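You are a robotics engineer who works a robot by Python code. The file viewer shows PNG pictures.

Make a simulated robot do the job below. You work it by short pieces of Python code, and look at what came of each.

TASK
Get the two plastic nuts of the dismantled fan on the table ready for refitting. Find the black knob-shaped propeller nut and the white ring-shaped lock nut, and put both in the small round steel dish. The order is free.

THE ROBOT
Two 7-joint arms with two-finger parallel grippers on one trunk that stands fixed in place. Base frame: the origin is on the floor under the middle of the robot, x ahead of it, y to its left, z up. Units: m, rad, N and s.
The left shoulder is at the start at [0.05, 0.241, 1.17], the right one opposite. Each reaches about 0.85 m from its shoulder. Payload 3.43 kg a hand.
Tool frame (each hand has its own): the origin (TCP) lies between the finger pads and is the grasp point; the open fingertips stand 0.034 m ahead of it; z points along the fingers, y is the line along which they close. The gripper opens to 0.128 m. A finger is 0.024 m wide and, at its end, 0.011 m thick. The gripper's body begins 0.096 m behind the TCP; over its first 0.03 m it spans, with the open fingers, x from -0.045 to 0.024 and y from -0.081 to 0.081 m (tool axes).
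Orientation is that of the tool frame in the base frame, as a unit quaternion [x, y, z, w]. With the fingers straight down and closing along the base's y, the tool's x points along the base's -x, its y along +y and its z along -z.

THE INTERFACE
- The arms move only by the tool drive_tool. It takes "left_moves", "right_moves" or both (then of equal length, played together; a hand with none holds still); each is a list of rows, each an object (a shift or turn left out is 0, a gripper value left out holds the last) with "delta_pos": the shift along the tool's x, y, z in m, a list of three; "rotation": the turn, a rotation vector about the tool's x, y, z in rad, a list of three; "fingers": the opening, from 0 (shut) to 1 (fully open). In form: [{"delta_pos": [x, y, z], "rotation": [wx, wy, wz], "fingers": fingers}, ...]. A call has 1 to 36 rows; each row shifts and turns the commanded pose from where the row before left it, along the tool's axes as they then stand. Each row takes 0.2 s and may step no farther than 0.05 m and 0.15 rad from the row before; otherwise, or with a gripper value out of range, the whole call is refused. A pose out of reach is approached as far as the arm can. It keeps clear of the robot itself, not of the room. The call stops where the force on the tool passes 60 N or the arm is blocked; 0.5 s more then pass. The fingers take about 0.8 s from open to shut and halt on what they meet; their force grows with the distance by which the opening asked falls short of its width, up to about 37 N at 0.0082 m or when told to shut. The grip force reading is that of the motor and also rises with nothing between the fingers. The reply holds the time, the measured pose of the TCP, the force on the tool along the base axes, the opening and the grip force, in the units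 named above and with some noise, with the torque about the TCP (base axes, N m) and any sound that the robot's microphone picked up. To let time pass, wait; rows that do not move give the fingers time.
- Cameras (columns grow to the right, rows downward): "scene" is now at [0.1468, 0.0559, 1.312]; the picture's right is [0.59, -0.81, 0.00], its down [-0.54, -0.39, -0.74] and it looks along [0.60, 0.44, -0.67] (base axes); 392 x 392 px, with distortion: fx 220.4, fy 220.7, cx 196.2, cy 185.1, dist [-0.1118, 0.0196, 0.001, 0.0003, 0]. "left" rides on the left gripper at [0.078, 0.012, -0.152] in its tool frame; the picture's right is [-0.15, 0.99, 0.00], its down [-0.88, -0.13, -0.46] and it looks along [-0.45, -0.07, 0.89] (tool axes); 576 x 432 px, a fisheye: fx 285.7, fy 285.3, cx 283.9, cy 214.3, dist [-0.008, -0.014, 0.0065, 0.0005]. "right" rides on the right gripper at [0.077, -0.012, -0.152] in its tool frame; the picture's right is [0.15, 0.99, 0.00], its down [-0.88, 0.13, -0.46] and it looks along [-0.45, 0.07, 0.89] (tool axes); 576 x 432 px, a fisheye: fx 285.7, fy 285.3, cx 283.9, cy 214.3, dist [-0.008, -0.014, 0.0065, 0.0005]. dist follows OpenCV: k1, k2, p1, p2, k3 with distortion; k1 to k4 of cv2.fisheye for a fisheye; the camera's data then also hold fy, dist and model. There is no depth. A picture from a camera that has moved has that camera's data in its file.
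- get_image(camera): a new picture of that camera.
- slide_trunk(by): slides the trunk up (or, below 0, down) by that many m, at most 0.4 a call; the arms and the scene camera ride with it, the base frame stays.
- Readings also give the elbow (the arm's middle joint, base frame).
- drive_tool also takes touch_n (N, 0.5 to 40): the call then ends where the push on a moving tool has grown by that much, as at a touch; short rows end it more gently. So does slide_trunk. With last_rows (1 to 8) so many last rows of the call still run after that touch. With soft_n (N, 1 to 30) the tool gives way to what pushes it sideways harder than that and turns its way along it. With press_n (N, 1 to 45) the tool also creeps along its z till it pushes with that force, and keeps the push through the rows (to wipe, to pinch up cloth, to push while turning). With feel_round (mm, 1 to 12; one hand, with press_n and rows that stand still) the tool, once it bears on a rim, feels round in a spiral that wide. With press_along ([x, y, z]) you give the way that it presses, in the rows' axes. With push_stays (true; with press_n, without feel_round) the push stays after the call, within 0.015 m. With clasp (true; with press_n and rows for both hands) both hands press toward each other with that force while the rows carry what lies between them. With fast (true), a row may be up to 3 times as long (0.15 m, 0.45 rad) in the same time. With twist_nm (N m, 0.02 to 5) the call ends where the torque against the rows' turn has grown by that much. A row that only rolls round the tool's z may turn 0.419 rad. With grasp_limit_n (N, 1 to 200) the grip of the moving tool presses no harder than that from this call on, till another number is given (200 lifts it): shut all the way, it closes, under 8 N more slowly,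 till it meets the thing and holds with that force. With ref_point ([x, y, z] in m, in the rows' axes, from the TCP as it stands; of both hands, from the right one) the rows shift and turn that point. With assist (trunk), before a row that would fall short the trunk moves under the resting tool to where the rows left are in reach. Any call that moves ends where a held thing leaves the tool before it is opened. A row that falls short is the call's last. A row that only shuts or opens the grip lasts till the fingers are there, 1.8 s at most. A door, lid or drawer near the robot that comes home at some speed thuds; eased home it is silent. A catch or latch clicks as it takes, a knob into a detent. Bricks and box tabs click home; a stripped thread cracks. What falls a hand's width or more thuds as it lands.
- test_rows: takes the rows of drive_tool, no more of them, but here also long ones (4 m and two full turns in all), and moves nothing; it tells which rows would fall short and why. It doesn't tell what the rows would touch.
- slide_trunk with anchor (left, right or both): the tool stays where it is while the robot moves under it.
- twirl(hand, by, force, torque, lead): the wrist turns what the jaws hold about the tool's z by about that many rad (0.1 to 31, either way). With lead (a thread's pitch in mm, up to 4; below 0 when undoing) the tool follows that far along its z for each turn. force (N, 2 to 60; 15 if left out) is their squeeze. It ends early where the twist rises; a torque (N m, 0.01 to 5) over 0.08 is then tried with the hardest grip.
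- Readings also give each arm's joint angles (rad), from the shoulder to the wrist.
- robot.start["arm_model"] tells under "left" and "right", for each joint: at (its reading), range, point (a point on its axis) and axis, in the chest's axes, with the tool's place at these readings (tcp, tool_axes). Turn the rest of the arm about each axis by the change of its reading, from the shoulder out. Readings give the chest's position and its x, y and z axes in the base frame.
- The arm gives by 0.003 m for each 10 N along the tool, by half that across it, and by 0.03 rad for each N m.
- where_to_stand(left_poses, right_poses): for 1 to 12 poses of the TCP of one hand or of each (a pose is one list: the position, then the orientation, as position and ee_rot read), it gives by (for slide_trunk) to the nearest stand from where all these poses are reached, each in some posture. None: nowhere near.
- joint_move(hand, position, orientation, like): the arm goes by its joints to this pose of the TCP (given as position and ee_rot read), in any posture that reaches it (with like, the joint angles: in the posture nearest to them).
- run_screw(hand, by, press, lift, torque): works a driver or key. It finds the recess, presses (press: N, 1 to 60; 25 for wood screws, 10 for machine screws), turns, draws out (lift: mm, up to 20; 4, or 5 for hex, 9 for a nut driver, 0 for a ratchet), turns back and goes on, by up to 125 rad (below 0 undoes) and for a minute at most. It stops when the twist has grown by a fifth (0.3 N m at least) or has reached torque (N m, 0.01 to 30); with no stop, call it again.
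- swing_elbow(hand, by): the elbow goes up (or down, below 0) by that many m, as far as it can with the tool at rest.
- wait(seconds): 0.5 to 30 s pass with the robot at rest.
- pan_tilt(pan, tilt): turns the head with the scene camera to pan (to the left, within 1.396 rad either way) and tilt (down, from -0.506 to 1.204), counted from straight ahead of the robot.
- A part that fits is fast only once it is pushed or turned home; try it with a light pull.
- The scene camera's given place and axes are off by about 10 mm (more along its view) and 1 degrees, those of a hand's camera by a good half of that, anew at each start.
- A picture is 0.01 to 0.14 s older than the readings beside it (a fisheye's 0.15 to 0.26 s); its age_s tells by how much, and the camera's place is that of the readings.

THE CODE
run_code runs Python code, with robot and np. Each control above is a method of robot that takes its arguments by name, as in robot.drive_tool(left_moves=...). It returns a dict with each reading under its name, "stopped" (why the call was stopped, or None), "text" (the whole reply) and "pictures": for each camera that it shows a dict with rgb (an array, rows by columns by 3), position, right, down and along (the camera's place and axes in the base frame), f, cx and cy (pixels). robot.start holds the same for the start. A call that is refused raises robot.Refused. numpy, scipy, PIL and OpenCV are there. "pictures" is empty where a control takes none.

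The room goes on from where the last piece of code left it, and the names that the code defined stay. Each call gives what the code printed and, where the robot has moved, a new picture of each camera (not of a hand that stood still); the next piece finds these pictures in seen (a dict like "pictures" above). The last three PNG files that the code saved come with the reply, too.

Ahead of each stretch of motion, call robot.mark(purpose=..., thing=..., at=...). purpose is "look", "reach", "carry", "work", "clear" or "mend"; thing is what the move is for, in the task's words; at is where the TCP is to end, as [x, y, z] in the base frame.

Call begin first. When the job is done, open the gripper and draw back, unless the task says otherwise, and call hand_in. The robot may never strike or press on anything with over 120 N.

Request:
begin()

```text
The code runs in /workdir/runs/start0.
time: 0.0
left_position: [0.3897, 0.4692, 1.1153]
left_ee_rot: [0.0, 1.0, 0.0, 0.0]
left_ft_force: [0.4, -0.1, -0.2]
left_ft_torque: [0.02, 0.02, 0.01]
left_grip_width: 0.1279
left_grip_force: 0.0
left_joint angles: [-0.143, 2.1, 0.255, 1.63, 2.1, -1.618, 0.18]
left_elbow: [0.0914, 0.5057, 1.3264]
right_position: [0.3661, 0.0701, 1.1029]
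right_ee_rot: [0.002, 1.0, 0.0, 0.0]
right_ft_force: [-0.2, -0.1, -0.7]
right_ft_torque: [0.0, -0.02, -0.01]
right_grip_width: 0.1282
right_grip_force: 0.1
right_joint angles: [1.806, -0.019, -1.281, 1.494, -1.347, 1.864, -1.559]
right_elbow: [0.3501, -0.2155, 1.247]
trunk travel left (down, up): [-0.341, 0.06]
chest position: [-0.0002, -0.0011, 1.1701]
chest axes: [[1.0, 0.0, 0.0], [0.0, 1.0, 0.0], [0.0, 0.0, 1.0]]
head pan, tilt: [0.63, 0.731]
at 0 s; pictures: scene, right, left
```

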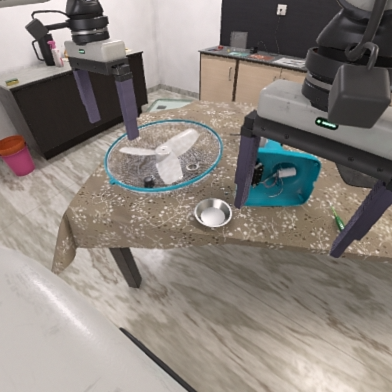

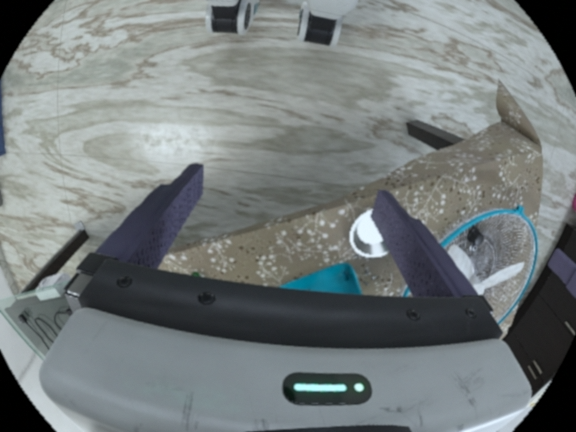

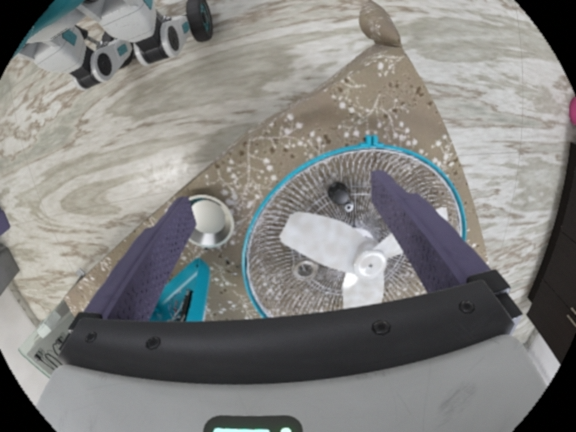

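```python
from PIL import Image
import cv2
print(robot.start.keys())
P=robot.start['pictures']
for k,v in P.items():
    print(k,{a:b for a,b in v.items() if a!='rgb'})
def crop(pic,box,s,name):
    im=Image.fromarray(pic['rgb']).crop(box); im=im.resize((im.width*s,im.height*s),Image.BICUBIC); im.save(name)
crop(P['scene'],(90,100,260,250),6,'a.png')
crop(P['left'],(170,120,480,340),4,'b.png')
crop(P['right'],(330,170,560,340),5,'c.png')
print(robot.start['arm_model'])
```

```text
dict_keys(['stopped', 'text', 'time', 'left_position', 'left_ee_rot', 'left_ft_force', 'left_ft_torque', 'left_grip_width', 'left_grip_force', 'left_joint angles', 'left_elbow', 'right_position', 'right_ee_rot', 'right_ft_force', 'right_ft_torque', 'right_grip_width', 'right_grip_force', 'right_joint angles', 'right_elbow', 'trunk travel left (down, up)', 'chest position', 'chest axes', 'head pan, tilt', 'pictures', 'arm_model'])
scene {'position': array([0.1468, 0.0559, 1.312 ]), 'right': array([ 0.5887, -0.8084,  0.    ]), 'down': array([-0.5394, -0.3928, -0.7448]), 'along': array([ 0.6021,  0.4385, -0.6672]), 'f': 220.4, 'cx': 196.2, 'cy': 185.1, 'fy': 220.7, 'dist': array([-0.1118,  0.0196,  0.001 ,  0.0003,  0.    ]), 'model': 'radial', 'age_s': 0.039}
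right {'position': array([0.2893, 0.06  , 1.255 ]), 'right': array([-1.429e-01,  9.898e-01,  5.000e-04]), 'down': array([0.8813, 0.1271, 0.4551]), 'along': array([ 0.4503,  0.0655, -0.8904]), 'f': 285.7, 'cx': 283.9, 'cy': 214.3, 'fy': 285.3, 'dist': array([-0.008 , -0.014 ,  0.0065,  0.0005]), 'model': 'fisheye', 'age_s': 0.235}
left {'position': array([0.3115, 0.4823, 1.2679]), 'right': array([ 1.454e-01,  9.894e-01, -6.000e-04]), 'down': array([ 0.8809, -0.1293,  0.4552]), 'along': array([ 0.4503, -0.0668, -0.8903]), 'f': 285.7, 'cx': 283.9, 'cy': 214.3, 'fy': 285.3, 'dist': array([-0.008 , -0.014 ,  0.0065,  0.0005]), 'model': 'fisheye', 'age_s': 0.209}
{'left': {'at': [-0.14224, 2.09946, 0.25395, 1.63049, 2.09876, -1.61844, 0.17959], 'range': [[-1.15192, 2.96706], [-0.40143, 2.56563], [-2.56563, 2.56563], [0.03491, 2.51327], [-2.86234, 2.86234], [-2.00713, 2.00713], [-3.00197, 3.00197]], 'point': [[0.05, 0.1767, 0.0], [0.05, 0.2411, 0.0], [0.0566, 0.3215, 0.0464], [0.0919, 0.5063, 0.1563], [0.1889, 0.5063, 0.1709], [0.3894, 0.47, 0.1807], [0.3894, 0.47, 0.1257]], 'axis': [[0.0, -1.0, 0.0], [0.9899, 0.0, -0.1418], [-0.0715, -0.8635, -0.4992], [0.1302, 0.4881, -0.863], [-0.9829, 0.1779, -0.0477], [-0.1782, -0.984, 0.0003], [0.0001, 0.0003, 1.0]], 'slides': [False, False, False, False, False, False, False], 'tcp': [0.3894, 0.4699, -0.0553], 'tool_axes': [[-1.0, -0.0005, 0.0001], [-0.0005, 1.0, -0.0003], [-0.0001, -0.0003, -1.0]]}, 'right': {'at': [1.80642, -0.01937, -1.28107, 1.49418, -1.34757, 1.86471, -1.55858], 'range': [[-1.15192, 2.96706], [-0.40143, 2.56563], [-2.56563, 2.56563], [0.03491, 2.51327], [-2.86234, 2.86234], [-2.00713, 2.00713], [-3.00197, 3.00197]], 'point': [[0.05, -0.1768, 0.0], [0.05, -0.2412, 0.0], [0.1404, -0.2394, 0.0217], [0.3497, -0.216, 0.0778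], [0.3682, -0.1252, 0.1099], [0.3662, 0.07, 0.1692], [0.3662, 0.07, 0.1142]], 'axis': [[0.0, -1.0, 0.0], [0.2334, 0.0, -0.9724], [0.9722, 0.0194, 0.2334], [-0.2183, -0.2856, 0.9332], [-0.0101, 0.9568, 0.2905], [-0.9999, -0.0106, 0.0001], [-0.0001, 0.0007, -1.0]], 'slides': [False, False, False, False, False, False, False], 'tcp': [0.3662, 0.0702, -0.0668], 'tool_axes': [[-1.0, 0.0016, 0.0001], [0.0016, 1.0, 0.0007], [-0.0001, 0.0007, -1.0]]}}
at 0 s; pictures: a.png, b.png, c.png
```

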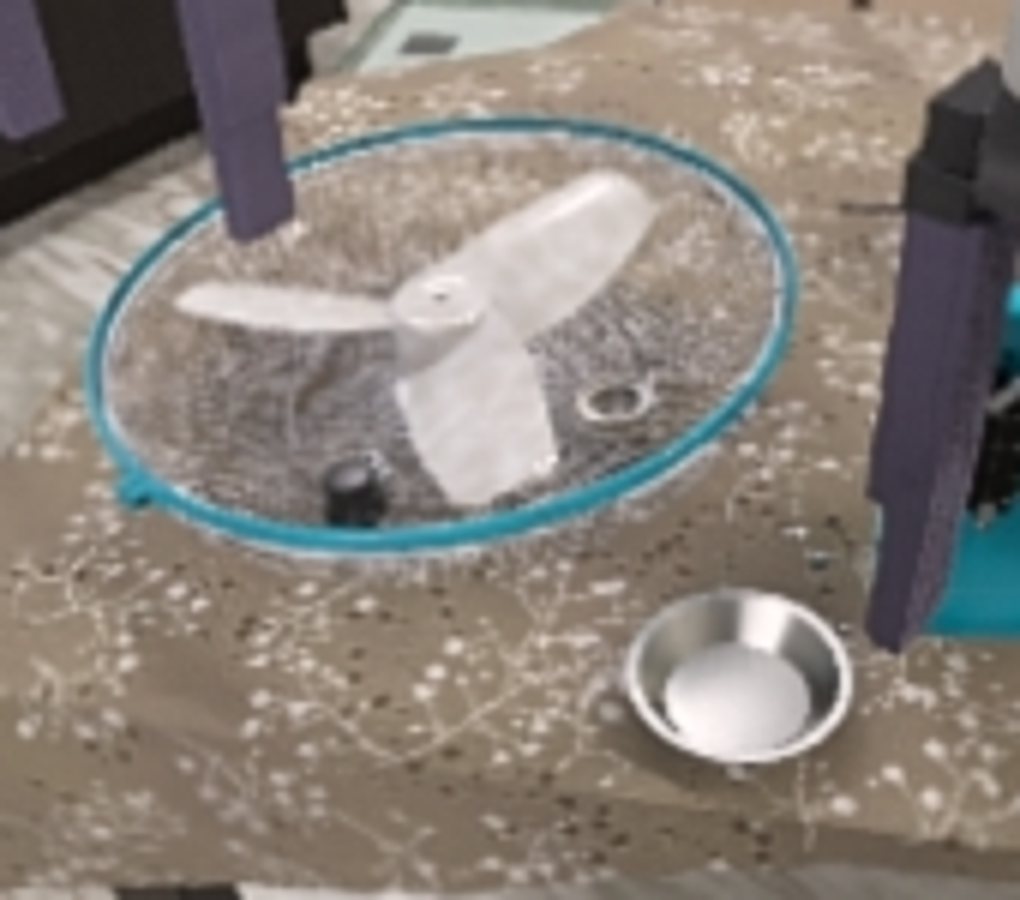

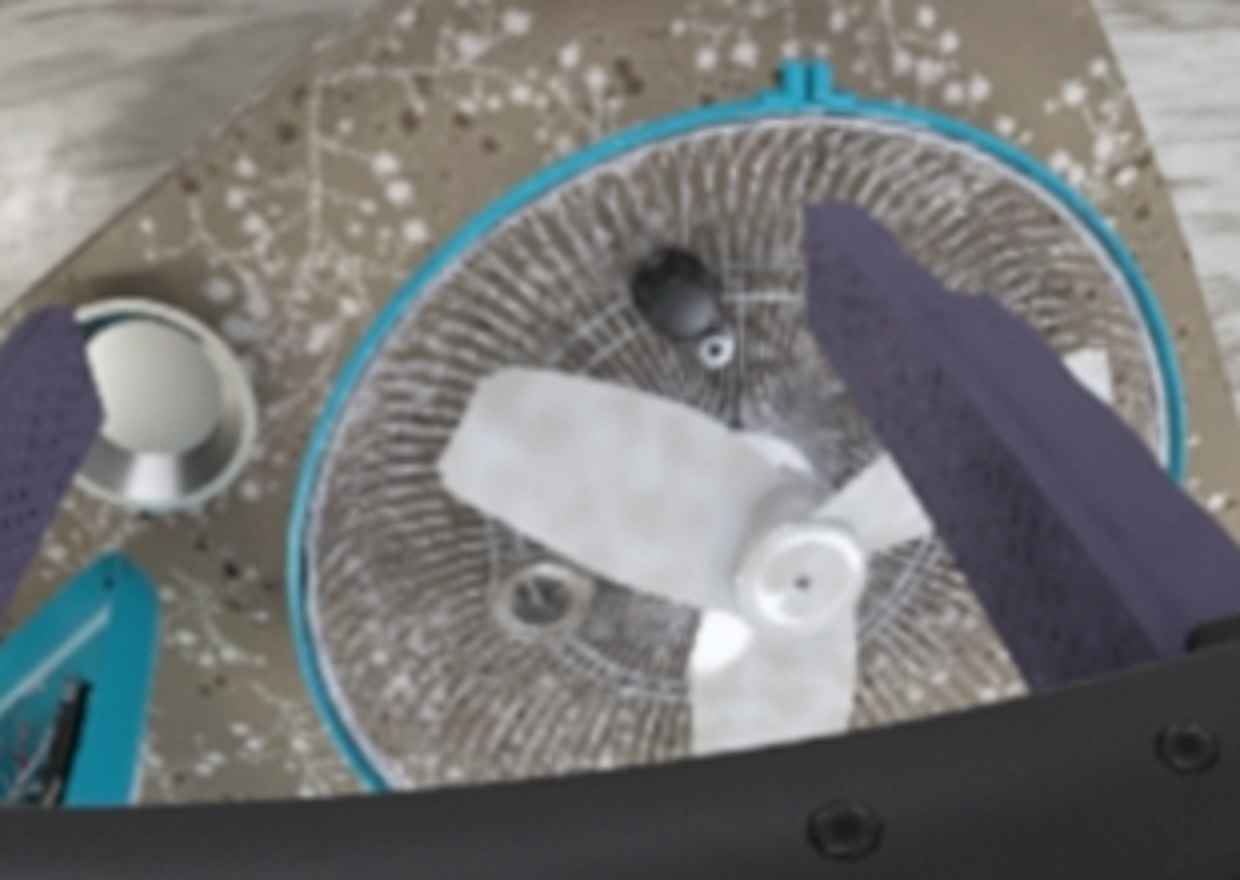

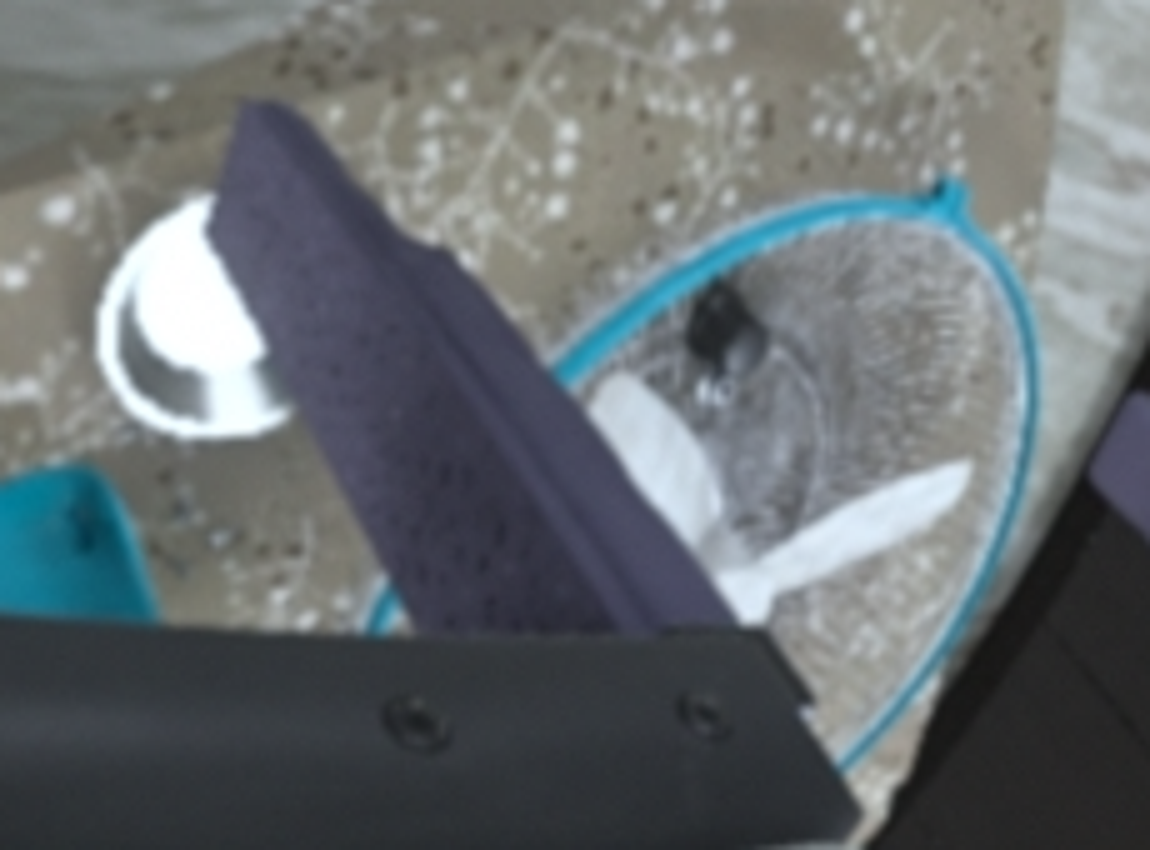

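```python
from scipy.spatial.transform import Rotation as Rot
def Kof(p): return np.array([[p['f'],0,p['cx']],[0,p['fy'],p['cy']],[0,0,1.]])
def Rof(p): return np.array([p['right'],p['down'],p['along']]).T
def ray(p,uv):
    pts=np.array(uv,float).reshape(1,1,2)
    if p['model']=='fisheye': n=cv2.fisheye.undistortPoints(pts,Kof(p),np.array(p['dist'],float))
    else: n=cv2.undistortPoints(pts,Kof(p),np.array(p['dist'],float))
    d=Rof(p)@np.array([*n.ravel(),1.]); return np.array(p['position']),d/np.linalg.norm(d)
def proj(p,X):
    X=np.atleast_2d(np.array(X,float)); c=(X-p['position'])@Rof(p)
    if p['model']=='fisheye': u,_=cv2.fisheye.projectPoints(c.reshape(-1,1,3),np.zeros(3),np.zeros(3),Kof(p),np.array(p['dist'],float))
    else: u,_=cv2.projectPoints(c.reshape(-1,1,3),np.zeros(3),np.zeros(3),Kof(p),np.array(p['dist'],float))
    return u.reshape(-1,2)
def tri(obs):
    A=np.zeros((3,3));b=np.zeros(3);rs=[ray(p,uv) for p,uv in obs]
    for o,d in rs:
        M=np.eye(3)-np.outer(d,d);A+=M;b+=M@o
    X=np.linalg.solve(A,b)
    return X,[round(float(np.linalg.norm(np.cross(X-o,d))),4) for o,d in rs]
def onz(p,uv,z):
    o,d=ray(p,uv); return o+d*(z-o[2])/d[2]
def un(box,s,xy): return (box[0]+(xy[0]+.5)/s-.5, box[1]+(xy[1]+.5)/s-.5)
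np.set_printoptions(precision=4,suppress=True)
S=lambda *xy:(P['scene'],un((90,100),6,xy))
L=lambda *xy:(P['left'],un((170,120),4,xy))
R=lambda *xy:(P['right'],un((330,170),5,xy))
print('hub',tri([S(439,297),L(802,582)]))
print('ring',tri([S(614,402),L(541,598)]))
print('knob',tri([S(354,495),L(676,293),R(725,325)]))
print('washer',tri([S(376,463),L(715,349),R(714,390)]))
print('clip',tri([S(135,490),L(805,80),R(950,195)]))
print('dish rim c',tri([S(739,675),L(150,404),R(215,315)]))
print('dish bot',tri([S(738,700),L(152,385),R(215,290)]))
print('bladetip',tri([S(176,302),L(1105,352),R(970,462)]))
```

```text
hub (array([0.6664, 0.6   , 0.838 ]), [0.0022, 0.0022])
ring (array([0.6864, 0.471 , 0.7962]), [0.002, 0.002])
knob (array([0.5283, 0.5523, 0.7788]), [0.0078, 0.0016, 0.0089])
washer (array([0.5655, 0.5713, 0.7712]), [0.0068, 0.0014, 0.0066])
clip (array([0.4197, 0.6038, 0.8352]), [0.006, 0.0013, 0.006])
dish rim c (array([0.5559, 0.2871, 0.769 ]), [0.006, 0.001, 0.0061])
dish bot (array([0.5509, 0.2863, 0.7564]), [0.0045, 0.001, 0.0047])
bladetip (array([0.5734, 0.7674, 0.8133]), [0.0086, 0.0016, 0.0092])
at 0 s; pictures: none, as the robot has not moved
```

```python
def avg(cam,n=6):
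    ps=[robot.get_image(camera=cam) for i in range(n)]
    ps=[p['pictures'][cam] for p in ps]
    q=dict(ps[-1]); q['rgb']=np.mean([p['rgb'].astype(float) for p in ps],0).round().astype(np.uint8)
    for k in ['position','right','down','along']: q[k]=np.mean([p[k] for p in ps],0)
    return q
S0=avg('scene');L0=avg('left');R0=avg('right')
crop(L0,(270,165,400,305),8,'a.png')
crop(S0,(125,125,215,200),12,'b.png')
crop(S0,(0,0,392,392),3,'c.png')
```

```text
at 0 s; pictures: a.png, b.png, c.png
```

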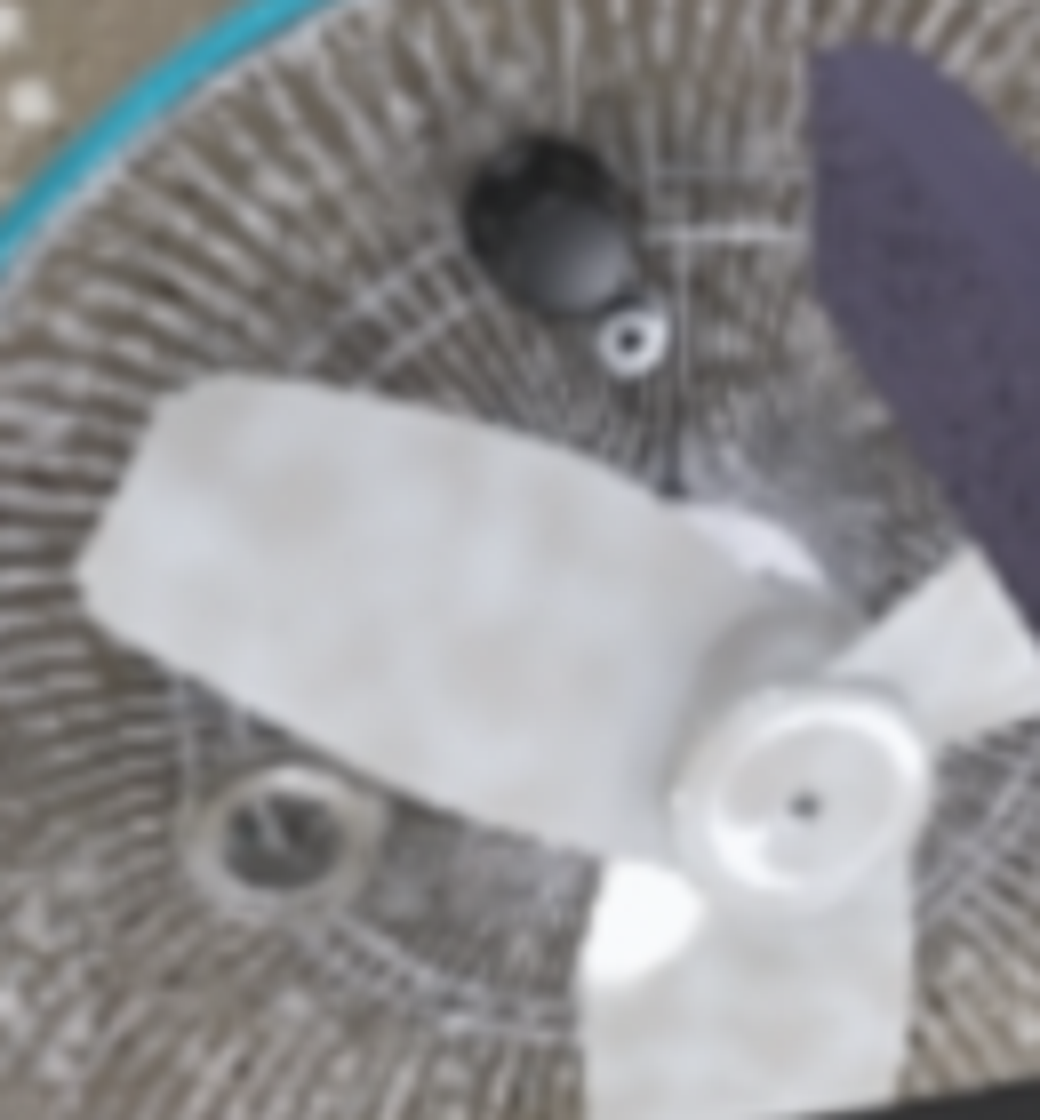

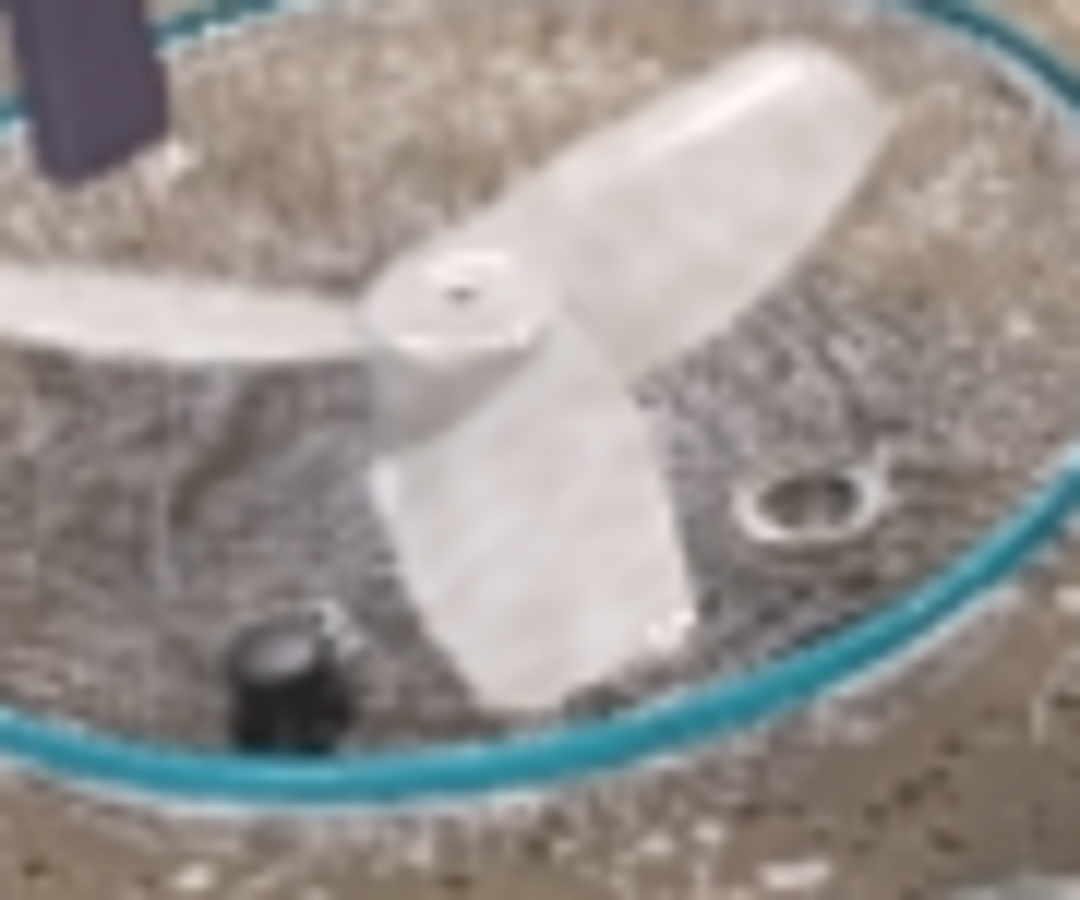

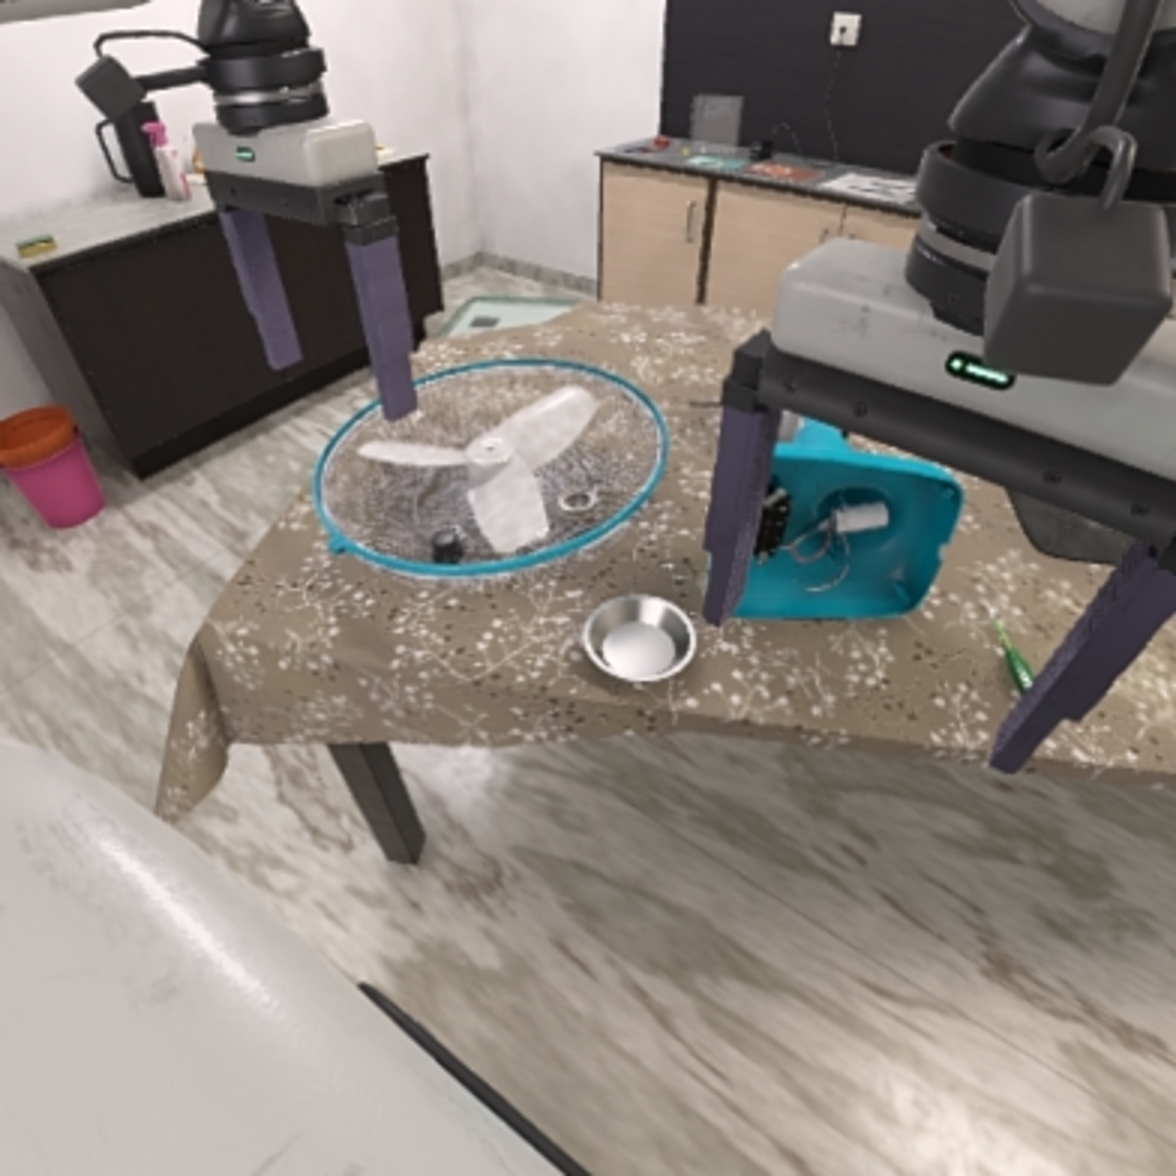

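```python
from scipy.optimize import least_squares
def teal(p):
    a=p['rgb'].astype(int); return (a[...,2]-a[...,0]>45)&(a[...,1]-a[...,0]>35)
def rays(p,uv):
    pts=np.array(uv,float).reshape(-1,1,2)
    if p['model']=='fisheye': n=cv2.fisheye.undistortPoints(pts,Kof(p),np.array(p['dist'],float))
    else: n=cv2.undistortPoints(pts,Kof(p),np.array(p['dist'],float))
    n=np.c_[n.reshape(-1,2),np.ones(len(pts))]@Rof(p).T
    return n/np.linalg.norm(n,axis=1)[:,None]
D={}
for nm,p in [('S',S0),('L',L0),('R',R0)]:
    v,u=np.nonzero(teal(p)); d=rays(p,np.c_[u,v]); X=p['position']+d*((0.835-p['position'][2])/d[:,2])[:,None]
    r=np.hypot(X[:,0]-0.655,X[:,1]-0.595); k=(abs(r-0.22)<0.045); D[nm]=(p,d[k])
    f=least_squares(lambda q:np.hypot(X[k,0]-q[0],X[k,1]-q[1])-q[2],[.65,.6,.22],loss='soft_l1',f_scale=.004); print(nm,k.sum(),f.x)
def res(q,names):
    o=[]
    for nm in names:
        p,d=D[nm]; X=p['position']+d*((q[3]-p['position'][2])/d[:,2])[:,None]
        o.append(np.hypot(X[:,0]-q[0],X[:,1]-q[1])-q[2])
    return np.concatenate(o)
for names in ['SL','LR','SLR']:
    print(names,least_squares(res,[.65,.6,.22,.83],args=(names,),loss='soft_l1',f_scale=.004).x)
def ortho(p,z,x0,x1,y0,y1,res=0.0005):
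    xs=np.arange(x1,x0,-res); ys=np.arange(y1,y0,-res)
    Y,X=np.meshgrid(ys,xs); uv=proj(p,np.c_[X.ravel(),Y.ravel(),np.full(X.size,z)]).astype(np.float32)
    im=cv2.remap(p['rgb'],uv[:,0].reshape(X.shape),uv[:,1].reshape(X.shape),cv2.INTER_CUBIC)
    st=0.05 if x1-x0>0.25 else 0.02
    for x in np.arange(np.ceil(x0/st)*st,x1,st):
        r=int((x1-x)/res); cv2.line(im,(0,r),(12,r),(255,255,0),1); cv2.putText(im,'%.2f'%x,(14,r+4),0,0.45,(255,255,0),1)
        for y in np.arange(np.ceil(y0/st)*st,y1,st):
            cv2.drawMarker(im,(int((y1-y)/res),r),(255,0,0),cv2.MARKER_CROSS,6,1)
    for y in np.arange(np.ceil(y0/st)*st,y1,st):
        c=int((y1-y)/res); cv2.line(im,(c,0),(c,12),(255,255,0),1); cv2.putText(im,'%.2f'%y,(c-16,26),0,0.45,(255,255,0),1)
    return im
Image.fromarray(ortho(L0,0.79,0.38,0.9,0.18,0.85,0.0006)).save('a.png')
Image.fromarray(ortho(S0,0.79,0.38,0.9,0.18,0.85,0.0006)).save('b.png')
```

```text
S 511 [0.6579 0.6003 0.2218]
L 1831 [0.6611 0.5846 0.2312]
R 1009 [0.6446 0.5877 0.2174]
SL [0.6415 0.5791 0.2182 0.8576]
LR [0.6565 0.5837 0.2274 0.8358]
SLR [0.6449 0.5809 0.219  0.8452]
at 0 s; pictures: a.png, b.png
```

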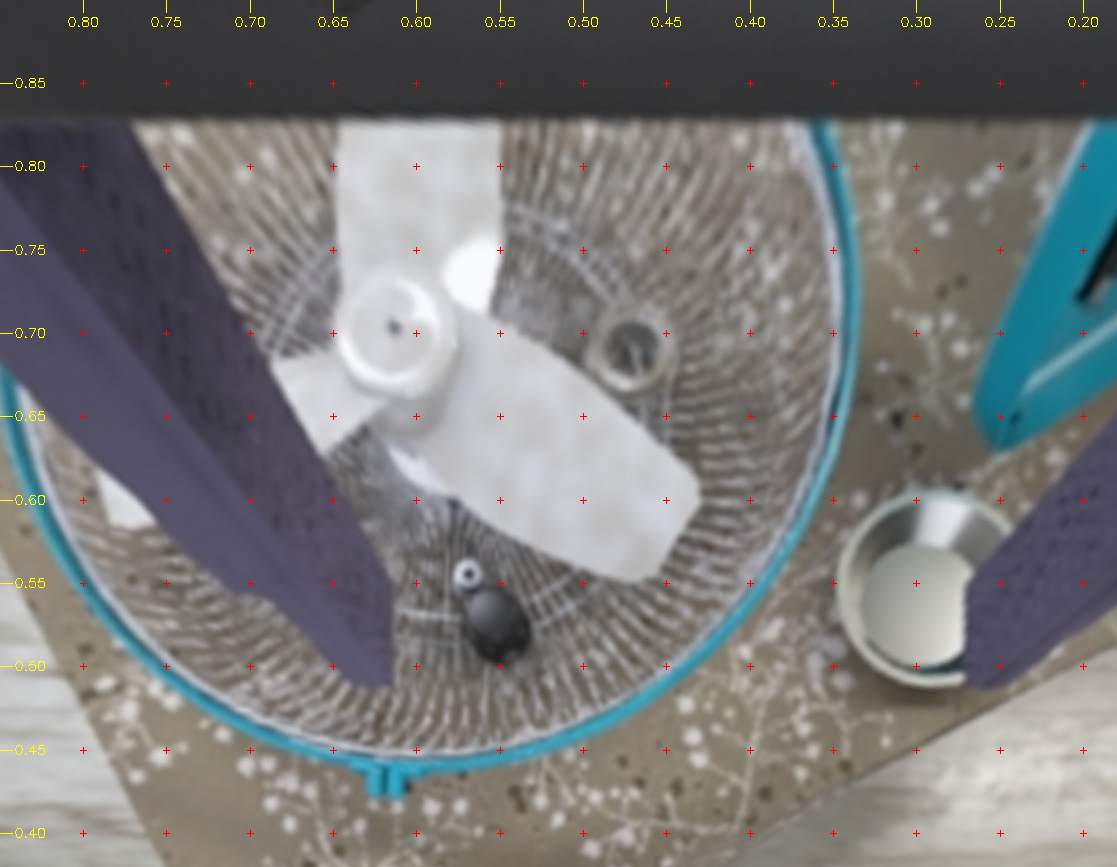

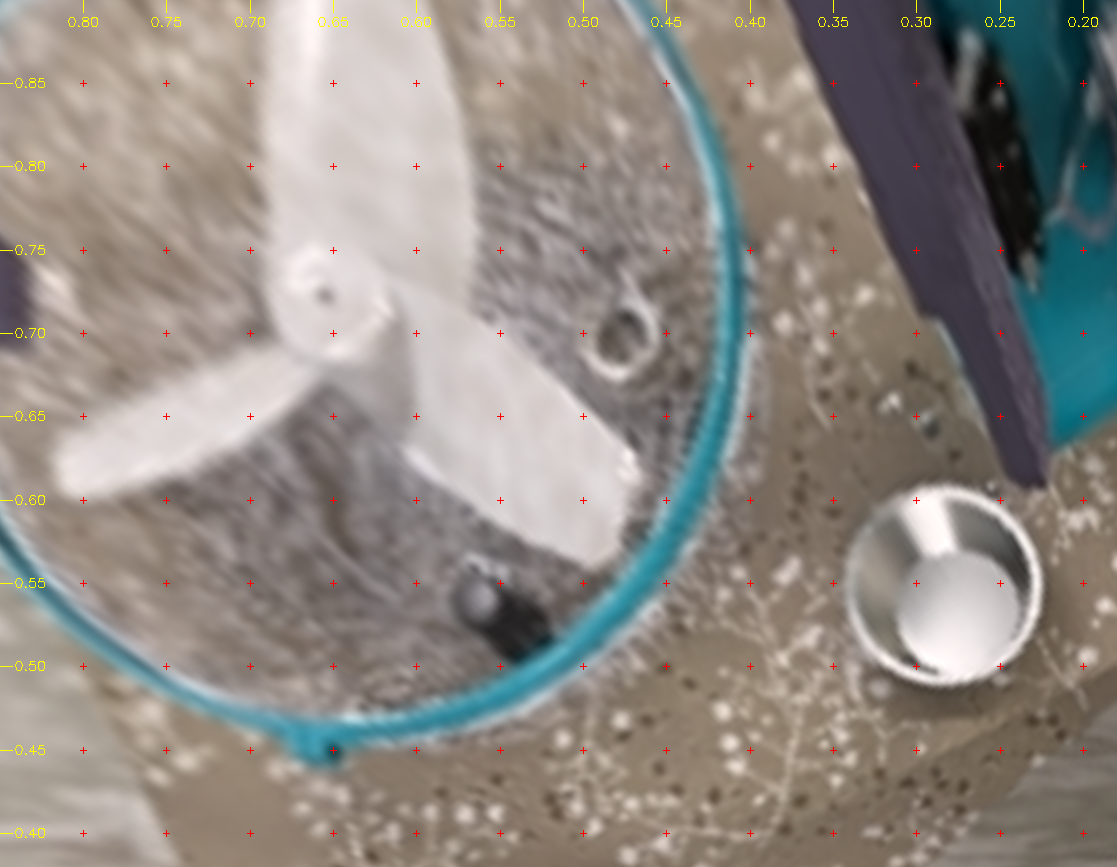

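```python
def Rtool(yaw,tilt,roll=0):
    # yaw: heading (deg) of the tool's -x; tilt: fingers lean forward along heading; roll: fingers lean to the left
    R0_=np.array([[-1,0,0],[0,1,0],[0,0,-1.]])
    return Rot.from_euler('z',yaw,degrees=True).as_matrix()@Rot.from_euler('x',roll,degrees=True).as_matrix()@Rot.from_euler('y',-tilt,degrees=True).as_matrix()@R0_
def pose(p,R): return [*map(float,p),*map(float,Rot.from_matrix(R).as_quat())]
print(Rtool(20,22,5))
for t in [10,15,18,21,25,30]:
    R_=Rtool(20,t); p=np.array([0.69,0.47,0.785])-0.034*R_[:,2]
    r=robot.where_to_stand(left_poses=[pose(p,R_)]); print(t,r['text'] if isinstance(r,dict) else r)
for t in [0,5,10]:
    R_=Rtool(10,t); p=np.array([0.525,0.55,0.77])-0.034*R_[:,2]
    r=robot.where_to_stand(left_poses=[pose(p,R_)]); print('knob',t,r['text'] if isinstance(r,dict) else r)
```

```text
[[-0.8824 -0.3407  0.3244]
 [-0.2864  0.9361  0.2041]
 [-0.3732  0.0872 -0.9237]]
10 by: None
15 by: None
18 by: None
21 by: None
25 by: -0.1
30 by: -0.1
knob 0 by: -0.1
knob 5 by: -0.1
knob 10 by: -0.1
at 0 s; pictures: scene
```

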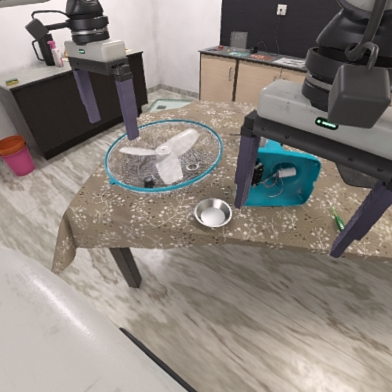

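```python
AM=robot.start['arm_model']['left']
def fk(q,chest=np.array([0,-0.001,1.17]),full=False):
    T=np.eye(4);pts=[]
    for i in range(7):
        a=np.array(AM['axis'][i]);a/=np.linalg.norm(a);p=np.array(AM['point'][i])
        pts.append(T[:3,:3]@p+T[:3,3]+chest)
        R_=Rot.from_rotvec(a*(q[i]-AM['at'][i])).as_matrix();M=np.eye(4);M[:3,:3]=R_;M[:3,3]=p-R_@p;T=T@M
    p=T[:3,:3]@np.array(AM['tcp'])+T[:3,3]+chest;R_=T[:3,:3]@np.array(AM['tool_axes']).T
    return (p,R_,pts) if full else (p,R_)
rg=np.array(AM['range'])
def ik(p,R_,q0,cz):
    c=np.array([0,-0.001,cz])
    def f(q):
        a,B=fk(q,c);return np.r_[(a-p)*100,Rot.from_matrix(B@R_.T).as_rotvec()*20,(q-q0)*0.02]
    s=least_squares(f,q0,bounds=(rg[:,0],rg[:,1]));return s.x,np.linalg.norm(s.fun[:3])/100
q0=np.array(robot.start['left_joint angles'])
for t in [15,18,20,22,23,24,25]:
    R_=Rtool(20,t); p=np.array([0.69,0.47,0.785])-0.034*R_[:,2]
    print(t,ik(p,R_,q0,1.05),robot.where_to_stand(left_poses=[pose(p,R_)])['text'])
def rel(p0,R0_,p1,R1,f=None):
    r={'delta_pos':[float(x) for x in R0_.T@(np.array(p1)-p0)],'rotation':[float(x) for x in Rot.from_matrix(R0_.T@R1).as_rotvec()]}
    if f is not None:r['fingers']=float(f)
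    return r
p0=np.array(robot.start['left_position']);Rs=Rot.from_quat(robot.start['left_ee_rot']).as_matrix()
for t in [15,18,20,22,25]:
    R_=Rtool(20,t); p=np.array([0.69,0.47,0.785+0.12])-0.034*R_[:,2]
    print(t,robot.test_rows(left_moves=[rel(p0,Rs,p,R_)])['text'])
```

```text
15 (array([-1.1519,  2.5656,  0.4069,  0.8866,  2.401 , -0.8436,  0.2989]), np.float64(0.0217267727071228)) by: None
18 (array([-1.1519,  2.5656,  0.4046,  0.9034,  2.3759, -0.8079,  0.3233]), np.float64(0.01616482955164819)) by: None
20 (array([-1.1519,  2.5656,  0.4028,  0.9157,  2.3566, -0.7828,  0.3425]), np.float64(0.012464716429684781)) by: None
22 (array([-1.1519,  2.5656,  0.4009,  0.9291,  2.3346, -0.7565,  0.3647]), np.float64(0.00877365533962755)) by: -0.1
23 (array([-1.1519,  2.5656,  0.3998,  0.9362,  2.3223, -0.7429,  0.377 ]), np.float64(0.006932573125518435)) by: -0.1
24 (array([-1.1519,  2.5656,  0.3987,  0.9436,  2.3092, -0.729 ,  0.3904]), np.float64(0.005095197758463186)) by: -0.1
25 (array([-1.1519,  2.5656,  0.3975,  0.9514,  2.295 , -0.7147,  0.4048]), np.float64(0.0032622275210996633)) by: -0.1
15 left hand would fall short: row 1 (row 1: joint 1, 2 at its end (1 is at the shoulder); short by 0.05 m and 0.07 rad; another posture of the arm reaches the last pose; with assist the robot looks for a place from which the rows are in reach)
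18 left hand would fall short: row 1 (row 1: joint 1, 2 at its end (1 is at the shoulder); short by 0.036 m and 0.052 rad; another posture of the arm reaches the last pose; with assist the robot looks for a place from which the rows are in reach)
20 left hand would fall short: row 1 (row 1: joint 1, 2 at its end (1 is at the shoulder); short by 0.026 m and 0.035 rad; another posture of the arm reaches the last pose; with assist the robot looks for a place from which the rows are in reach)
22 left hand would fall short: row 1 (row 1: joint 1, 2 at its end (1 is at the shoulder); short by 0.018 m and 0.017 rad; another posture of the arm reaches the last pose; with assist the robot looks for a place from which the rows are in reach)
25 left hand would fall short: row 1 (row 1: joint 1, 2 at its end (1 is at the shoulder); short by 0.006 m and 0.0 rad; another posture of the arm reaches the last pose; with assist the robot looks for a place from which the rows are in reach)
at 0 s; pictures: scene
```

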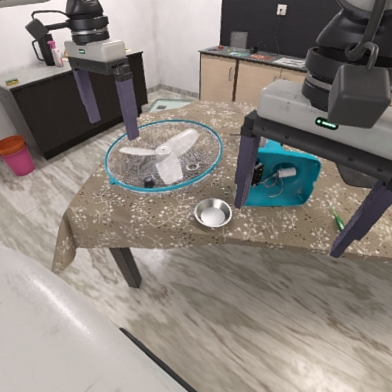

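```python
rng=np.random.default_rng(0)
def iks(p,R_,cz,n=40):
    out=[]
    for i in range(n):
        qi=rg[:,0]+(rg[:,1]-rg[:,0])*rng.uniform(.1,.9,7); q,e=ik(p,R_,qi,cz)
        if e<1e-3 and np.linalg.norm(fk(q)[1]-R_)<0.02: out.append(q)
    return out
R_=Rtool(10,0);p=np.array([0.50,0.545,0.96])
sol=iks(p,R_,1.07,80)
sol.sort(key=lambda q:np.linalg.norm(q-q0))
c=np.array([0,-.001,1.07])
for q in sol[:40]:
    path=np.array([fk(q0+(q-q0)*s,c)[0] for s in np.linspace(0,1,11)])
    line=path[0]+np.linspace(0,1,11)[:,None]*(path[-1]-path[0])
    print(q.round(2),fk(q,c,True)[2][3].round(2),np.linalg.norm(path-line,axis=1).max().round(3),path[:,2].min().round(3))
```

```text
[-0.79  2.26  0.49  0.97  2.19 -1.51 -0.01] [0.21 0.47 1.2 ] 0.01 0.96
[-0.8   2.25  0.52  0.97  2.17 -1.52 -0.01] [0.21 0.47 1.2 ] 0.011 0.96
[-0.72  2.42  0.12  0.97  2.52 -1.39 -0.13] [0.22 0.44 1.23] 0.008 0.96
[-0.88  2.19  0.73  0.97  2.02 -1.59  0.03] [0.21 0.49 1.18] 0.017 0.96
[-0.72  2.48 -0.01  0.97  2.66 -1.36 -0.19] [0.23 0.43 1.24] 0.014 0.96
[-1.08  2.11  1.16  0.97  1.76 -1.73  0.08] [0.21 0.5  1.15] 0.032 0.96
[-1.15  2.1   1.3   0.97  1.69 -1.77  0.08] [0.21 0.5  1.14] 0.037 0.96
[ 1.54  1.01 -0.99  0.97  1.22 -2.01  0.06] [0.23 0.49 1.08] 0.139 0.905
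[ 1.54  1.01 -0.99  0.97  1.22 -2.01  0.06] [0.23 0.49 1.08] 0.139 0.905
[ 1.54  1.01 -0.99  0.97  1.22 -2.01  0.06] [0.23 0.49 1.08] 0.139 0.905
[ 1.54  1.01 -0.99  0.97  1.22 -2.01  0.06] [0.23 0.49 1.08] 0.139 0.905
[ 1.54  1.01 -0.99  0.97  1.22 -2.01  0.06] [0.23 0.49 1.08] 0.139 0.905
[ 1.54  1.01 -0.99  0.97  1.22 -2.01  0.06] [0.23 0.49 1.08] 0.139 0.905
[ 1.54  1.01 -0.99  0.97  1.22 -2.01  0.06] [0.23 0.49 1.08] 0.139 0.905
[ 1.54  1.01 -0.99  0.97  1.22 -2.01  0.06] [0.23 0.49 1.08] 0.139 0.905
[ 1.54  1.01 -0.99  0.97  1.22 -2.01  0.06] [0.23 0.49 1.08] 0.139 0.905
[ 1.54  1.01 -0.99  0.97  1.22 -2.01  0.06] [0.23 0.49 1.08] 0.139 0.905
[ 1.54  1.01 -0.99  0.97  1.22 -2.01  0.06] [0.23 0.49 1.08] 0.139 0.905
[ 1.54  1.01 -0.99  0.97  1.22 -2.01  0.06] [0.23 0.49 1.08] 0.139 0.905
[ 1.54  1.01 -0.99  0.97  1.22 -2.01  0.06] [0.23 0.49 1.08] 0.139 0.905
[ 1.54  1.01 -0.99  0.97  1.22 -2.01  0.06] [0.23 0.49 1.08] 0.139 0.905
[ 1.54  1.01 -0.99  0.97  1.22 -2.01  0.06] [0.23 0.49 1.08] 0.139 0.905
[ 1.61  1.03 -1.13  0.97  1.31 -1.97  0.07] [0.22 0.5  1.09] 0.138 0.9
[ 1.77  1.05 -1.44  0.97  1.48 -1.88  0.09] [0.22 0.5  1.11] 0.137 0.887
[ 1.94  1.05 -1.74  0.97  1.64 -1.79  0.09] [0.21 0.5  1.13] 0.138 0.873
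[ 1.99  1.05 -1.83  0.97  1.68 -1.77  0.08] [0.21 0.5  1.13] 0.138 0.869
[ 1.55  0.18  1.02  0.97 -1.22 -2.01 -0.9 ] [0.35 0.31 1.08] 0.309 0.916
[ 1.55  0.18  1.02  0.97 -1.22 -2.01 -0.9 ] [0.35 0.31 1.08] 0.309 0.916
[ 1.61  0.15  1.13  0.97 -1.34 -1.95 -0.92] [0.35 0.31 1.09] 0.328 0.912
[-0.72  2.57 -0.16  0.97 -0.31  1.33  2.87] [0.24 0.41 1.25] 0.294 0.96
[-0.72  2.57 -0.16  0.97 -0.31  1.33  2.87] [0.24 0.41 1.25] 0.294 0.96
[-0.72  2.57 -0.16  0.97 -0.31  1.33  2.87] [0.24 0.41 1.25] 0.294 0.96
[-0.72  2.57 -0.16  0.97 -0.31  1.33  2.87] [0.24 0.41 1.25] 0.294 0.96
[-0.72  2.52 -0.07  0.97 -0.41  1.34  2.92] [0.23 0.42 1.25] 0.301 0.96
[-0.72  2.51 -0.05  0.97 -0.44  1.35  2.93] [0.23 0.43 1.24] 0.303 0.96
[-0.72  2.45  0.05  0.97 -0.55  1.37  2.98] [0.22 0.44 1.24] 0.31 0.96
[ 1.77  0.11  1.43  0.97 -1.67 -1.78 -0.93] [0.35 0.29 1.13] 0.388 0.895
[1.58 0.17 1.08 0.97 1.86 1.98 2.23] [0.35 0.31 1.08] 0.562 0.94
[1.6  0.16 1.12 0.97 1.81 1.96 2.23] [0.35 0.31 1.09] 0.568 0.938
[1.68 0.13 1.27 0.97 1.64 1.87 2.21] [0.35 0.3  1.11] 0.589 0.931
at 0 s; pictures: none, as the robot has not moved
```

```python
for dz in [0.15,0.18,0.21,0.25,0.3]:
    for t in [20,22,24,26,28]:
        R_=Rtool(20,t); p=np.array([0.69,0.47,0.785])-0.034*R_[:,2]
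        q,e=ik(p,R_,q0,1.17-dz)
        print(dz,t,q.round(2),round(e,4),robot.test_rows(left_moves=[rel(p0,Rs,p+[0,0,dz],R_)])['text'][:150])
```

```text
0.15 20 [-1.15  2.57  0.48  0.84  2.32 -0.9   0.32] 0.0072 left hand would fall short: row 1 (row 1: joint 1, 2 at its end (1 is at the shoulder); short by 0.017 m and 0.017 rad; another posture of the arm rea
0.15 22 [-1.15  2.57  0.48  0.85  2.3  -0.88  0.34] 0.0034 left hand would fall short: row 1 (row 1: joint 1, 2 at its end (1 is at the shoulder); short by 0.007 m and 0.0 rad; another posture of the arm reach
0.15 24 [-1.15  2.56  0.49  0.87  2.26 -0.86  0.37] 0.0 every row is in reach
0.15 26 [-1.12  2.54  0.49  0.94  2.2  -0.8   0.43] 0.0 every row is in reach
0.15 28 [-1.1   2.52  0.47  1.01  2.14 -0.74  0.49] 0.0 every row is in reach
0.18 20 [-1.15  2.57  0.58  0.76  2.26 -1.02  0.31] 0.0041 left hand would fall short: row 1 (row 1: joint 1, 2 at its end (1 is at the shoulder); short by 0.01 m and 0.017 rad; another posture of the arm reac
0.18 22 [-1.15  2.57  0.58  0.77  2.25 -1.    0.32] 0.0002 every row is in reach
0.18 24 [-1.11  2.56  0.51  0.86  2.25 -0.92  0.36] 0.0 every row is in reach
0.18 26 [-1.07  2.54  0.49  0.93  2.21 -0.86  0.41] 0.0 every row is in reach
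0.18 28 [-1.04  2.52  0.47  1.    2.16 -0.8   0.47] 0.0 every row is in reach
0.21 20 [-1.15  2.57  0.68  0.69  2.19 -1.12  0.29] 0.0025 left hand would fall short: row 1 (row 1: joint 1, 2 at its end (1 is at the shoulder); short by 0.006 m and 0.0 rad; another posture of the arm reach
0.21 22 [-1.13  2.57  0.63  0.73  2.21 -1.07  0.31] 0.0 every row is in reach
0.21 24 [-1.07  2.57  0.52  0.83  2.26 -0.98  0.34] 0.0 every row is in reach
0.21 26 [-1.03  2.55  0.5   0.91  2.22 -0.92  0.39] 0.0 every row is in reach
0.21 28 [-1.    2.53  0.48  0.98  2.17 -0.86  0.44] 0.0 every row is in reach
0.25 20 [-1.15  2.57  0.85  0.61  2.06 -1.25  0.28] 0.0026 left hand would fall short: row 1 (row 1: joint 1, 2 at its end (1 is at the shoulder); short by 0.006 m and 0.0 rad; another posture of the arm reach
0.25 22 [-1.12  2.57  0.77  0.66  2.11 -1.2   0.3 ] 0.0 every row is in reach
0.25 24 [-1.04  2.57  0.61  0.76  2.21 -1.1   0.32] 0.0 every row is in reach
0.25 26 [-0.98  2.56  0.51  0.85  2.24 -1.01  0.35] 0.0 every row is in reach
0.25 28 [-0.95  2.54  0.49  0.93  2.2  -0.95  0.4 ] 0.0 every row is in reach
0.3 20 [-1.15  2.57  1.11  0.54  1.84 -1.39  0.27] 0.0055 left hand would fall short: row 1 (row 1: joint 1, 2 at its end (1 is at the shoulder); short by 0.016 m and 0.017 rad; another posture of the arm rea
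0.3 22 [-1.15  2.57  1.11  0.55  1.83 -1.38  0.27] 0.0016 every row is in reach
0.3 24 [-1.07  2.57  0.87  0.63  2.02 -1.28  0.29] 0.0 every row is in reach
0.3 26 [-0.98  2.57  0.67  0.74  2.15 -1.17  0.32] 0.0 every row is in reach
0.3 28 [-0.92  2.57  0.55  0.83  2.21 -1.08  0.35] 0.0 every row is in reach
at 0 s; pictures: scene
```

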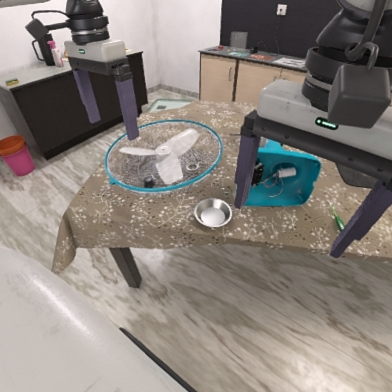

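```python
robot.mark(purpose='reach',thing='black knob-shaped propeller nut',at=[0.52,0.55,0.81])
r=robot.slide_trunk(by=-0.18); print(r['text'])
S1=avg('scene');L1=avg('left');R1=avg('right')
crop(L1,(0,0,576,432),2,'a.png')
crop(S1,(80,60,260,210),6,'b.png')
```

```text
time: 2.9
left_position: [0.3894, 0.4706, 0.9366]
left_ee_rot: [0.0, 1.0, 0.0, 0.001]
left_ft_force: [0.0, 0.6, 0.8]
left_ft_torque: [0.0, -0.01, 0.0]
left_grip_width: 0.1279
left_grip_force: 0.0
left_joint angles: [-0.141, 2.101, 0.257, 1.627, 2.101, -1.621, 0.178]
left_elbow: [0.0924, 0.5059, 1.1452]
right_position: [0.3667, 0.0703, 0.924]
right_ee_rot: [0.002, 1.0, 0.0, 0.0]
right_ft_force: [-0.1, 0.4, -0.4]
right_ft_torque: [0.05, 0.01, -0.02]
right_grip_width: 0.1282
right_grip_force: 0.1
right_joint angles: [1.808, -0.021, -1.279, 1.492, -1.347, 1.868, -1.559]
right_elbow: [0.3457, -0.2146, 1.0655]
trunk travel left (down, up): [-0.161, 0.24]
chest position: [-0.0009, -0.0012, 0.9878]
chest axes: [[1.0, 0.0, 0.0], [0.0, 1.0, 0.0], [0.0, 0.0, 1.0]]
head pan, tilt: [0.63, 0.731]
at 3 s; pictures: scene, right, left, a.png, b.png
```

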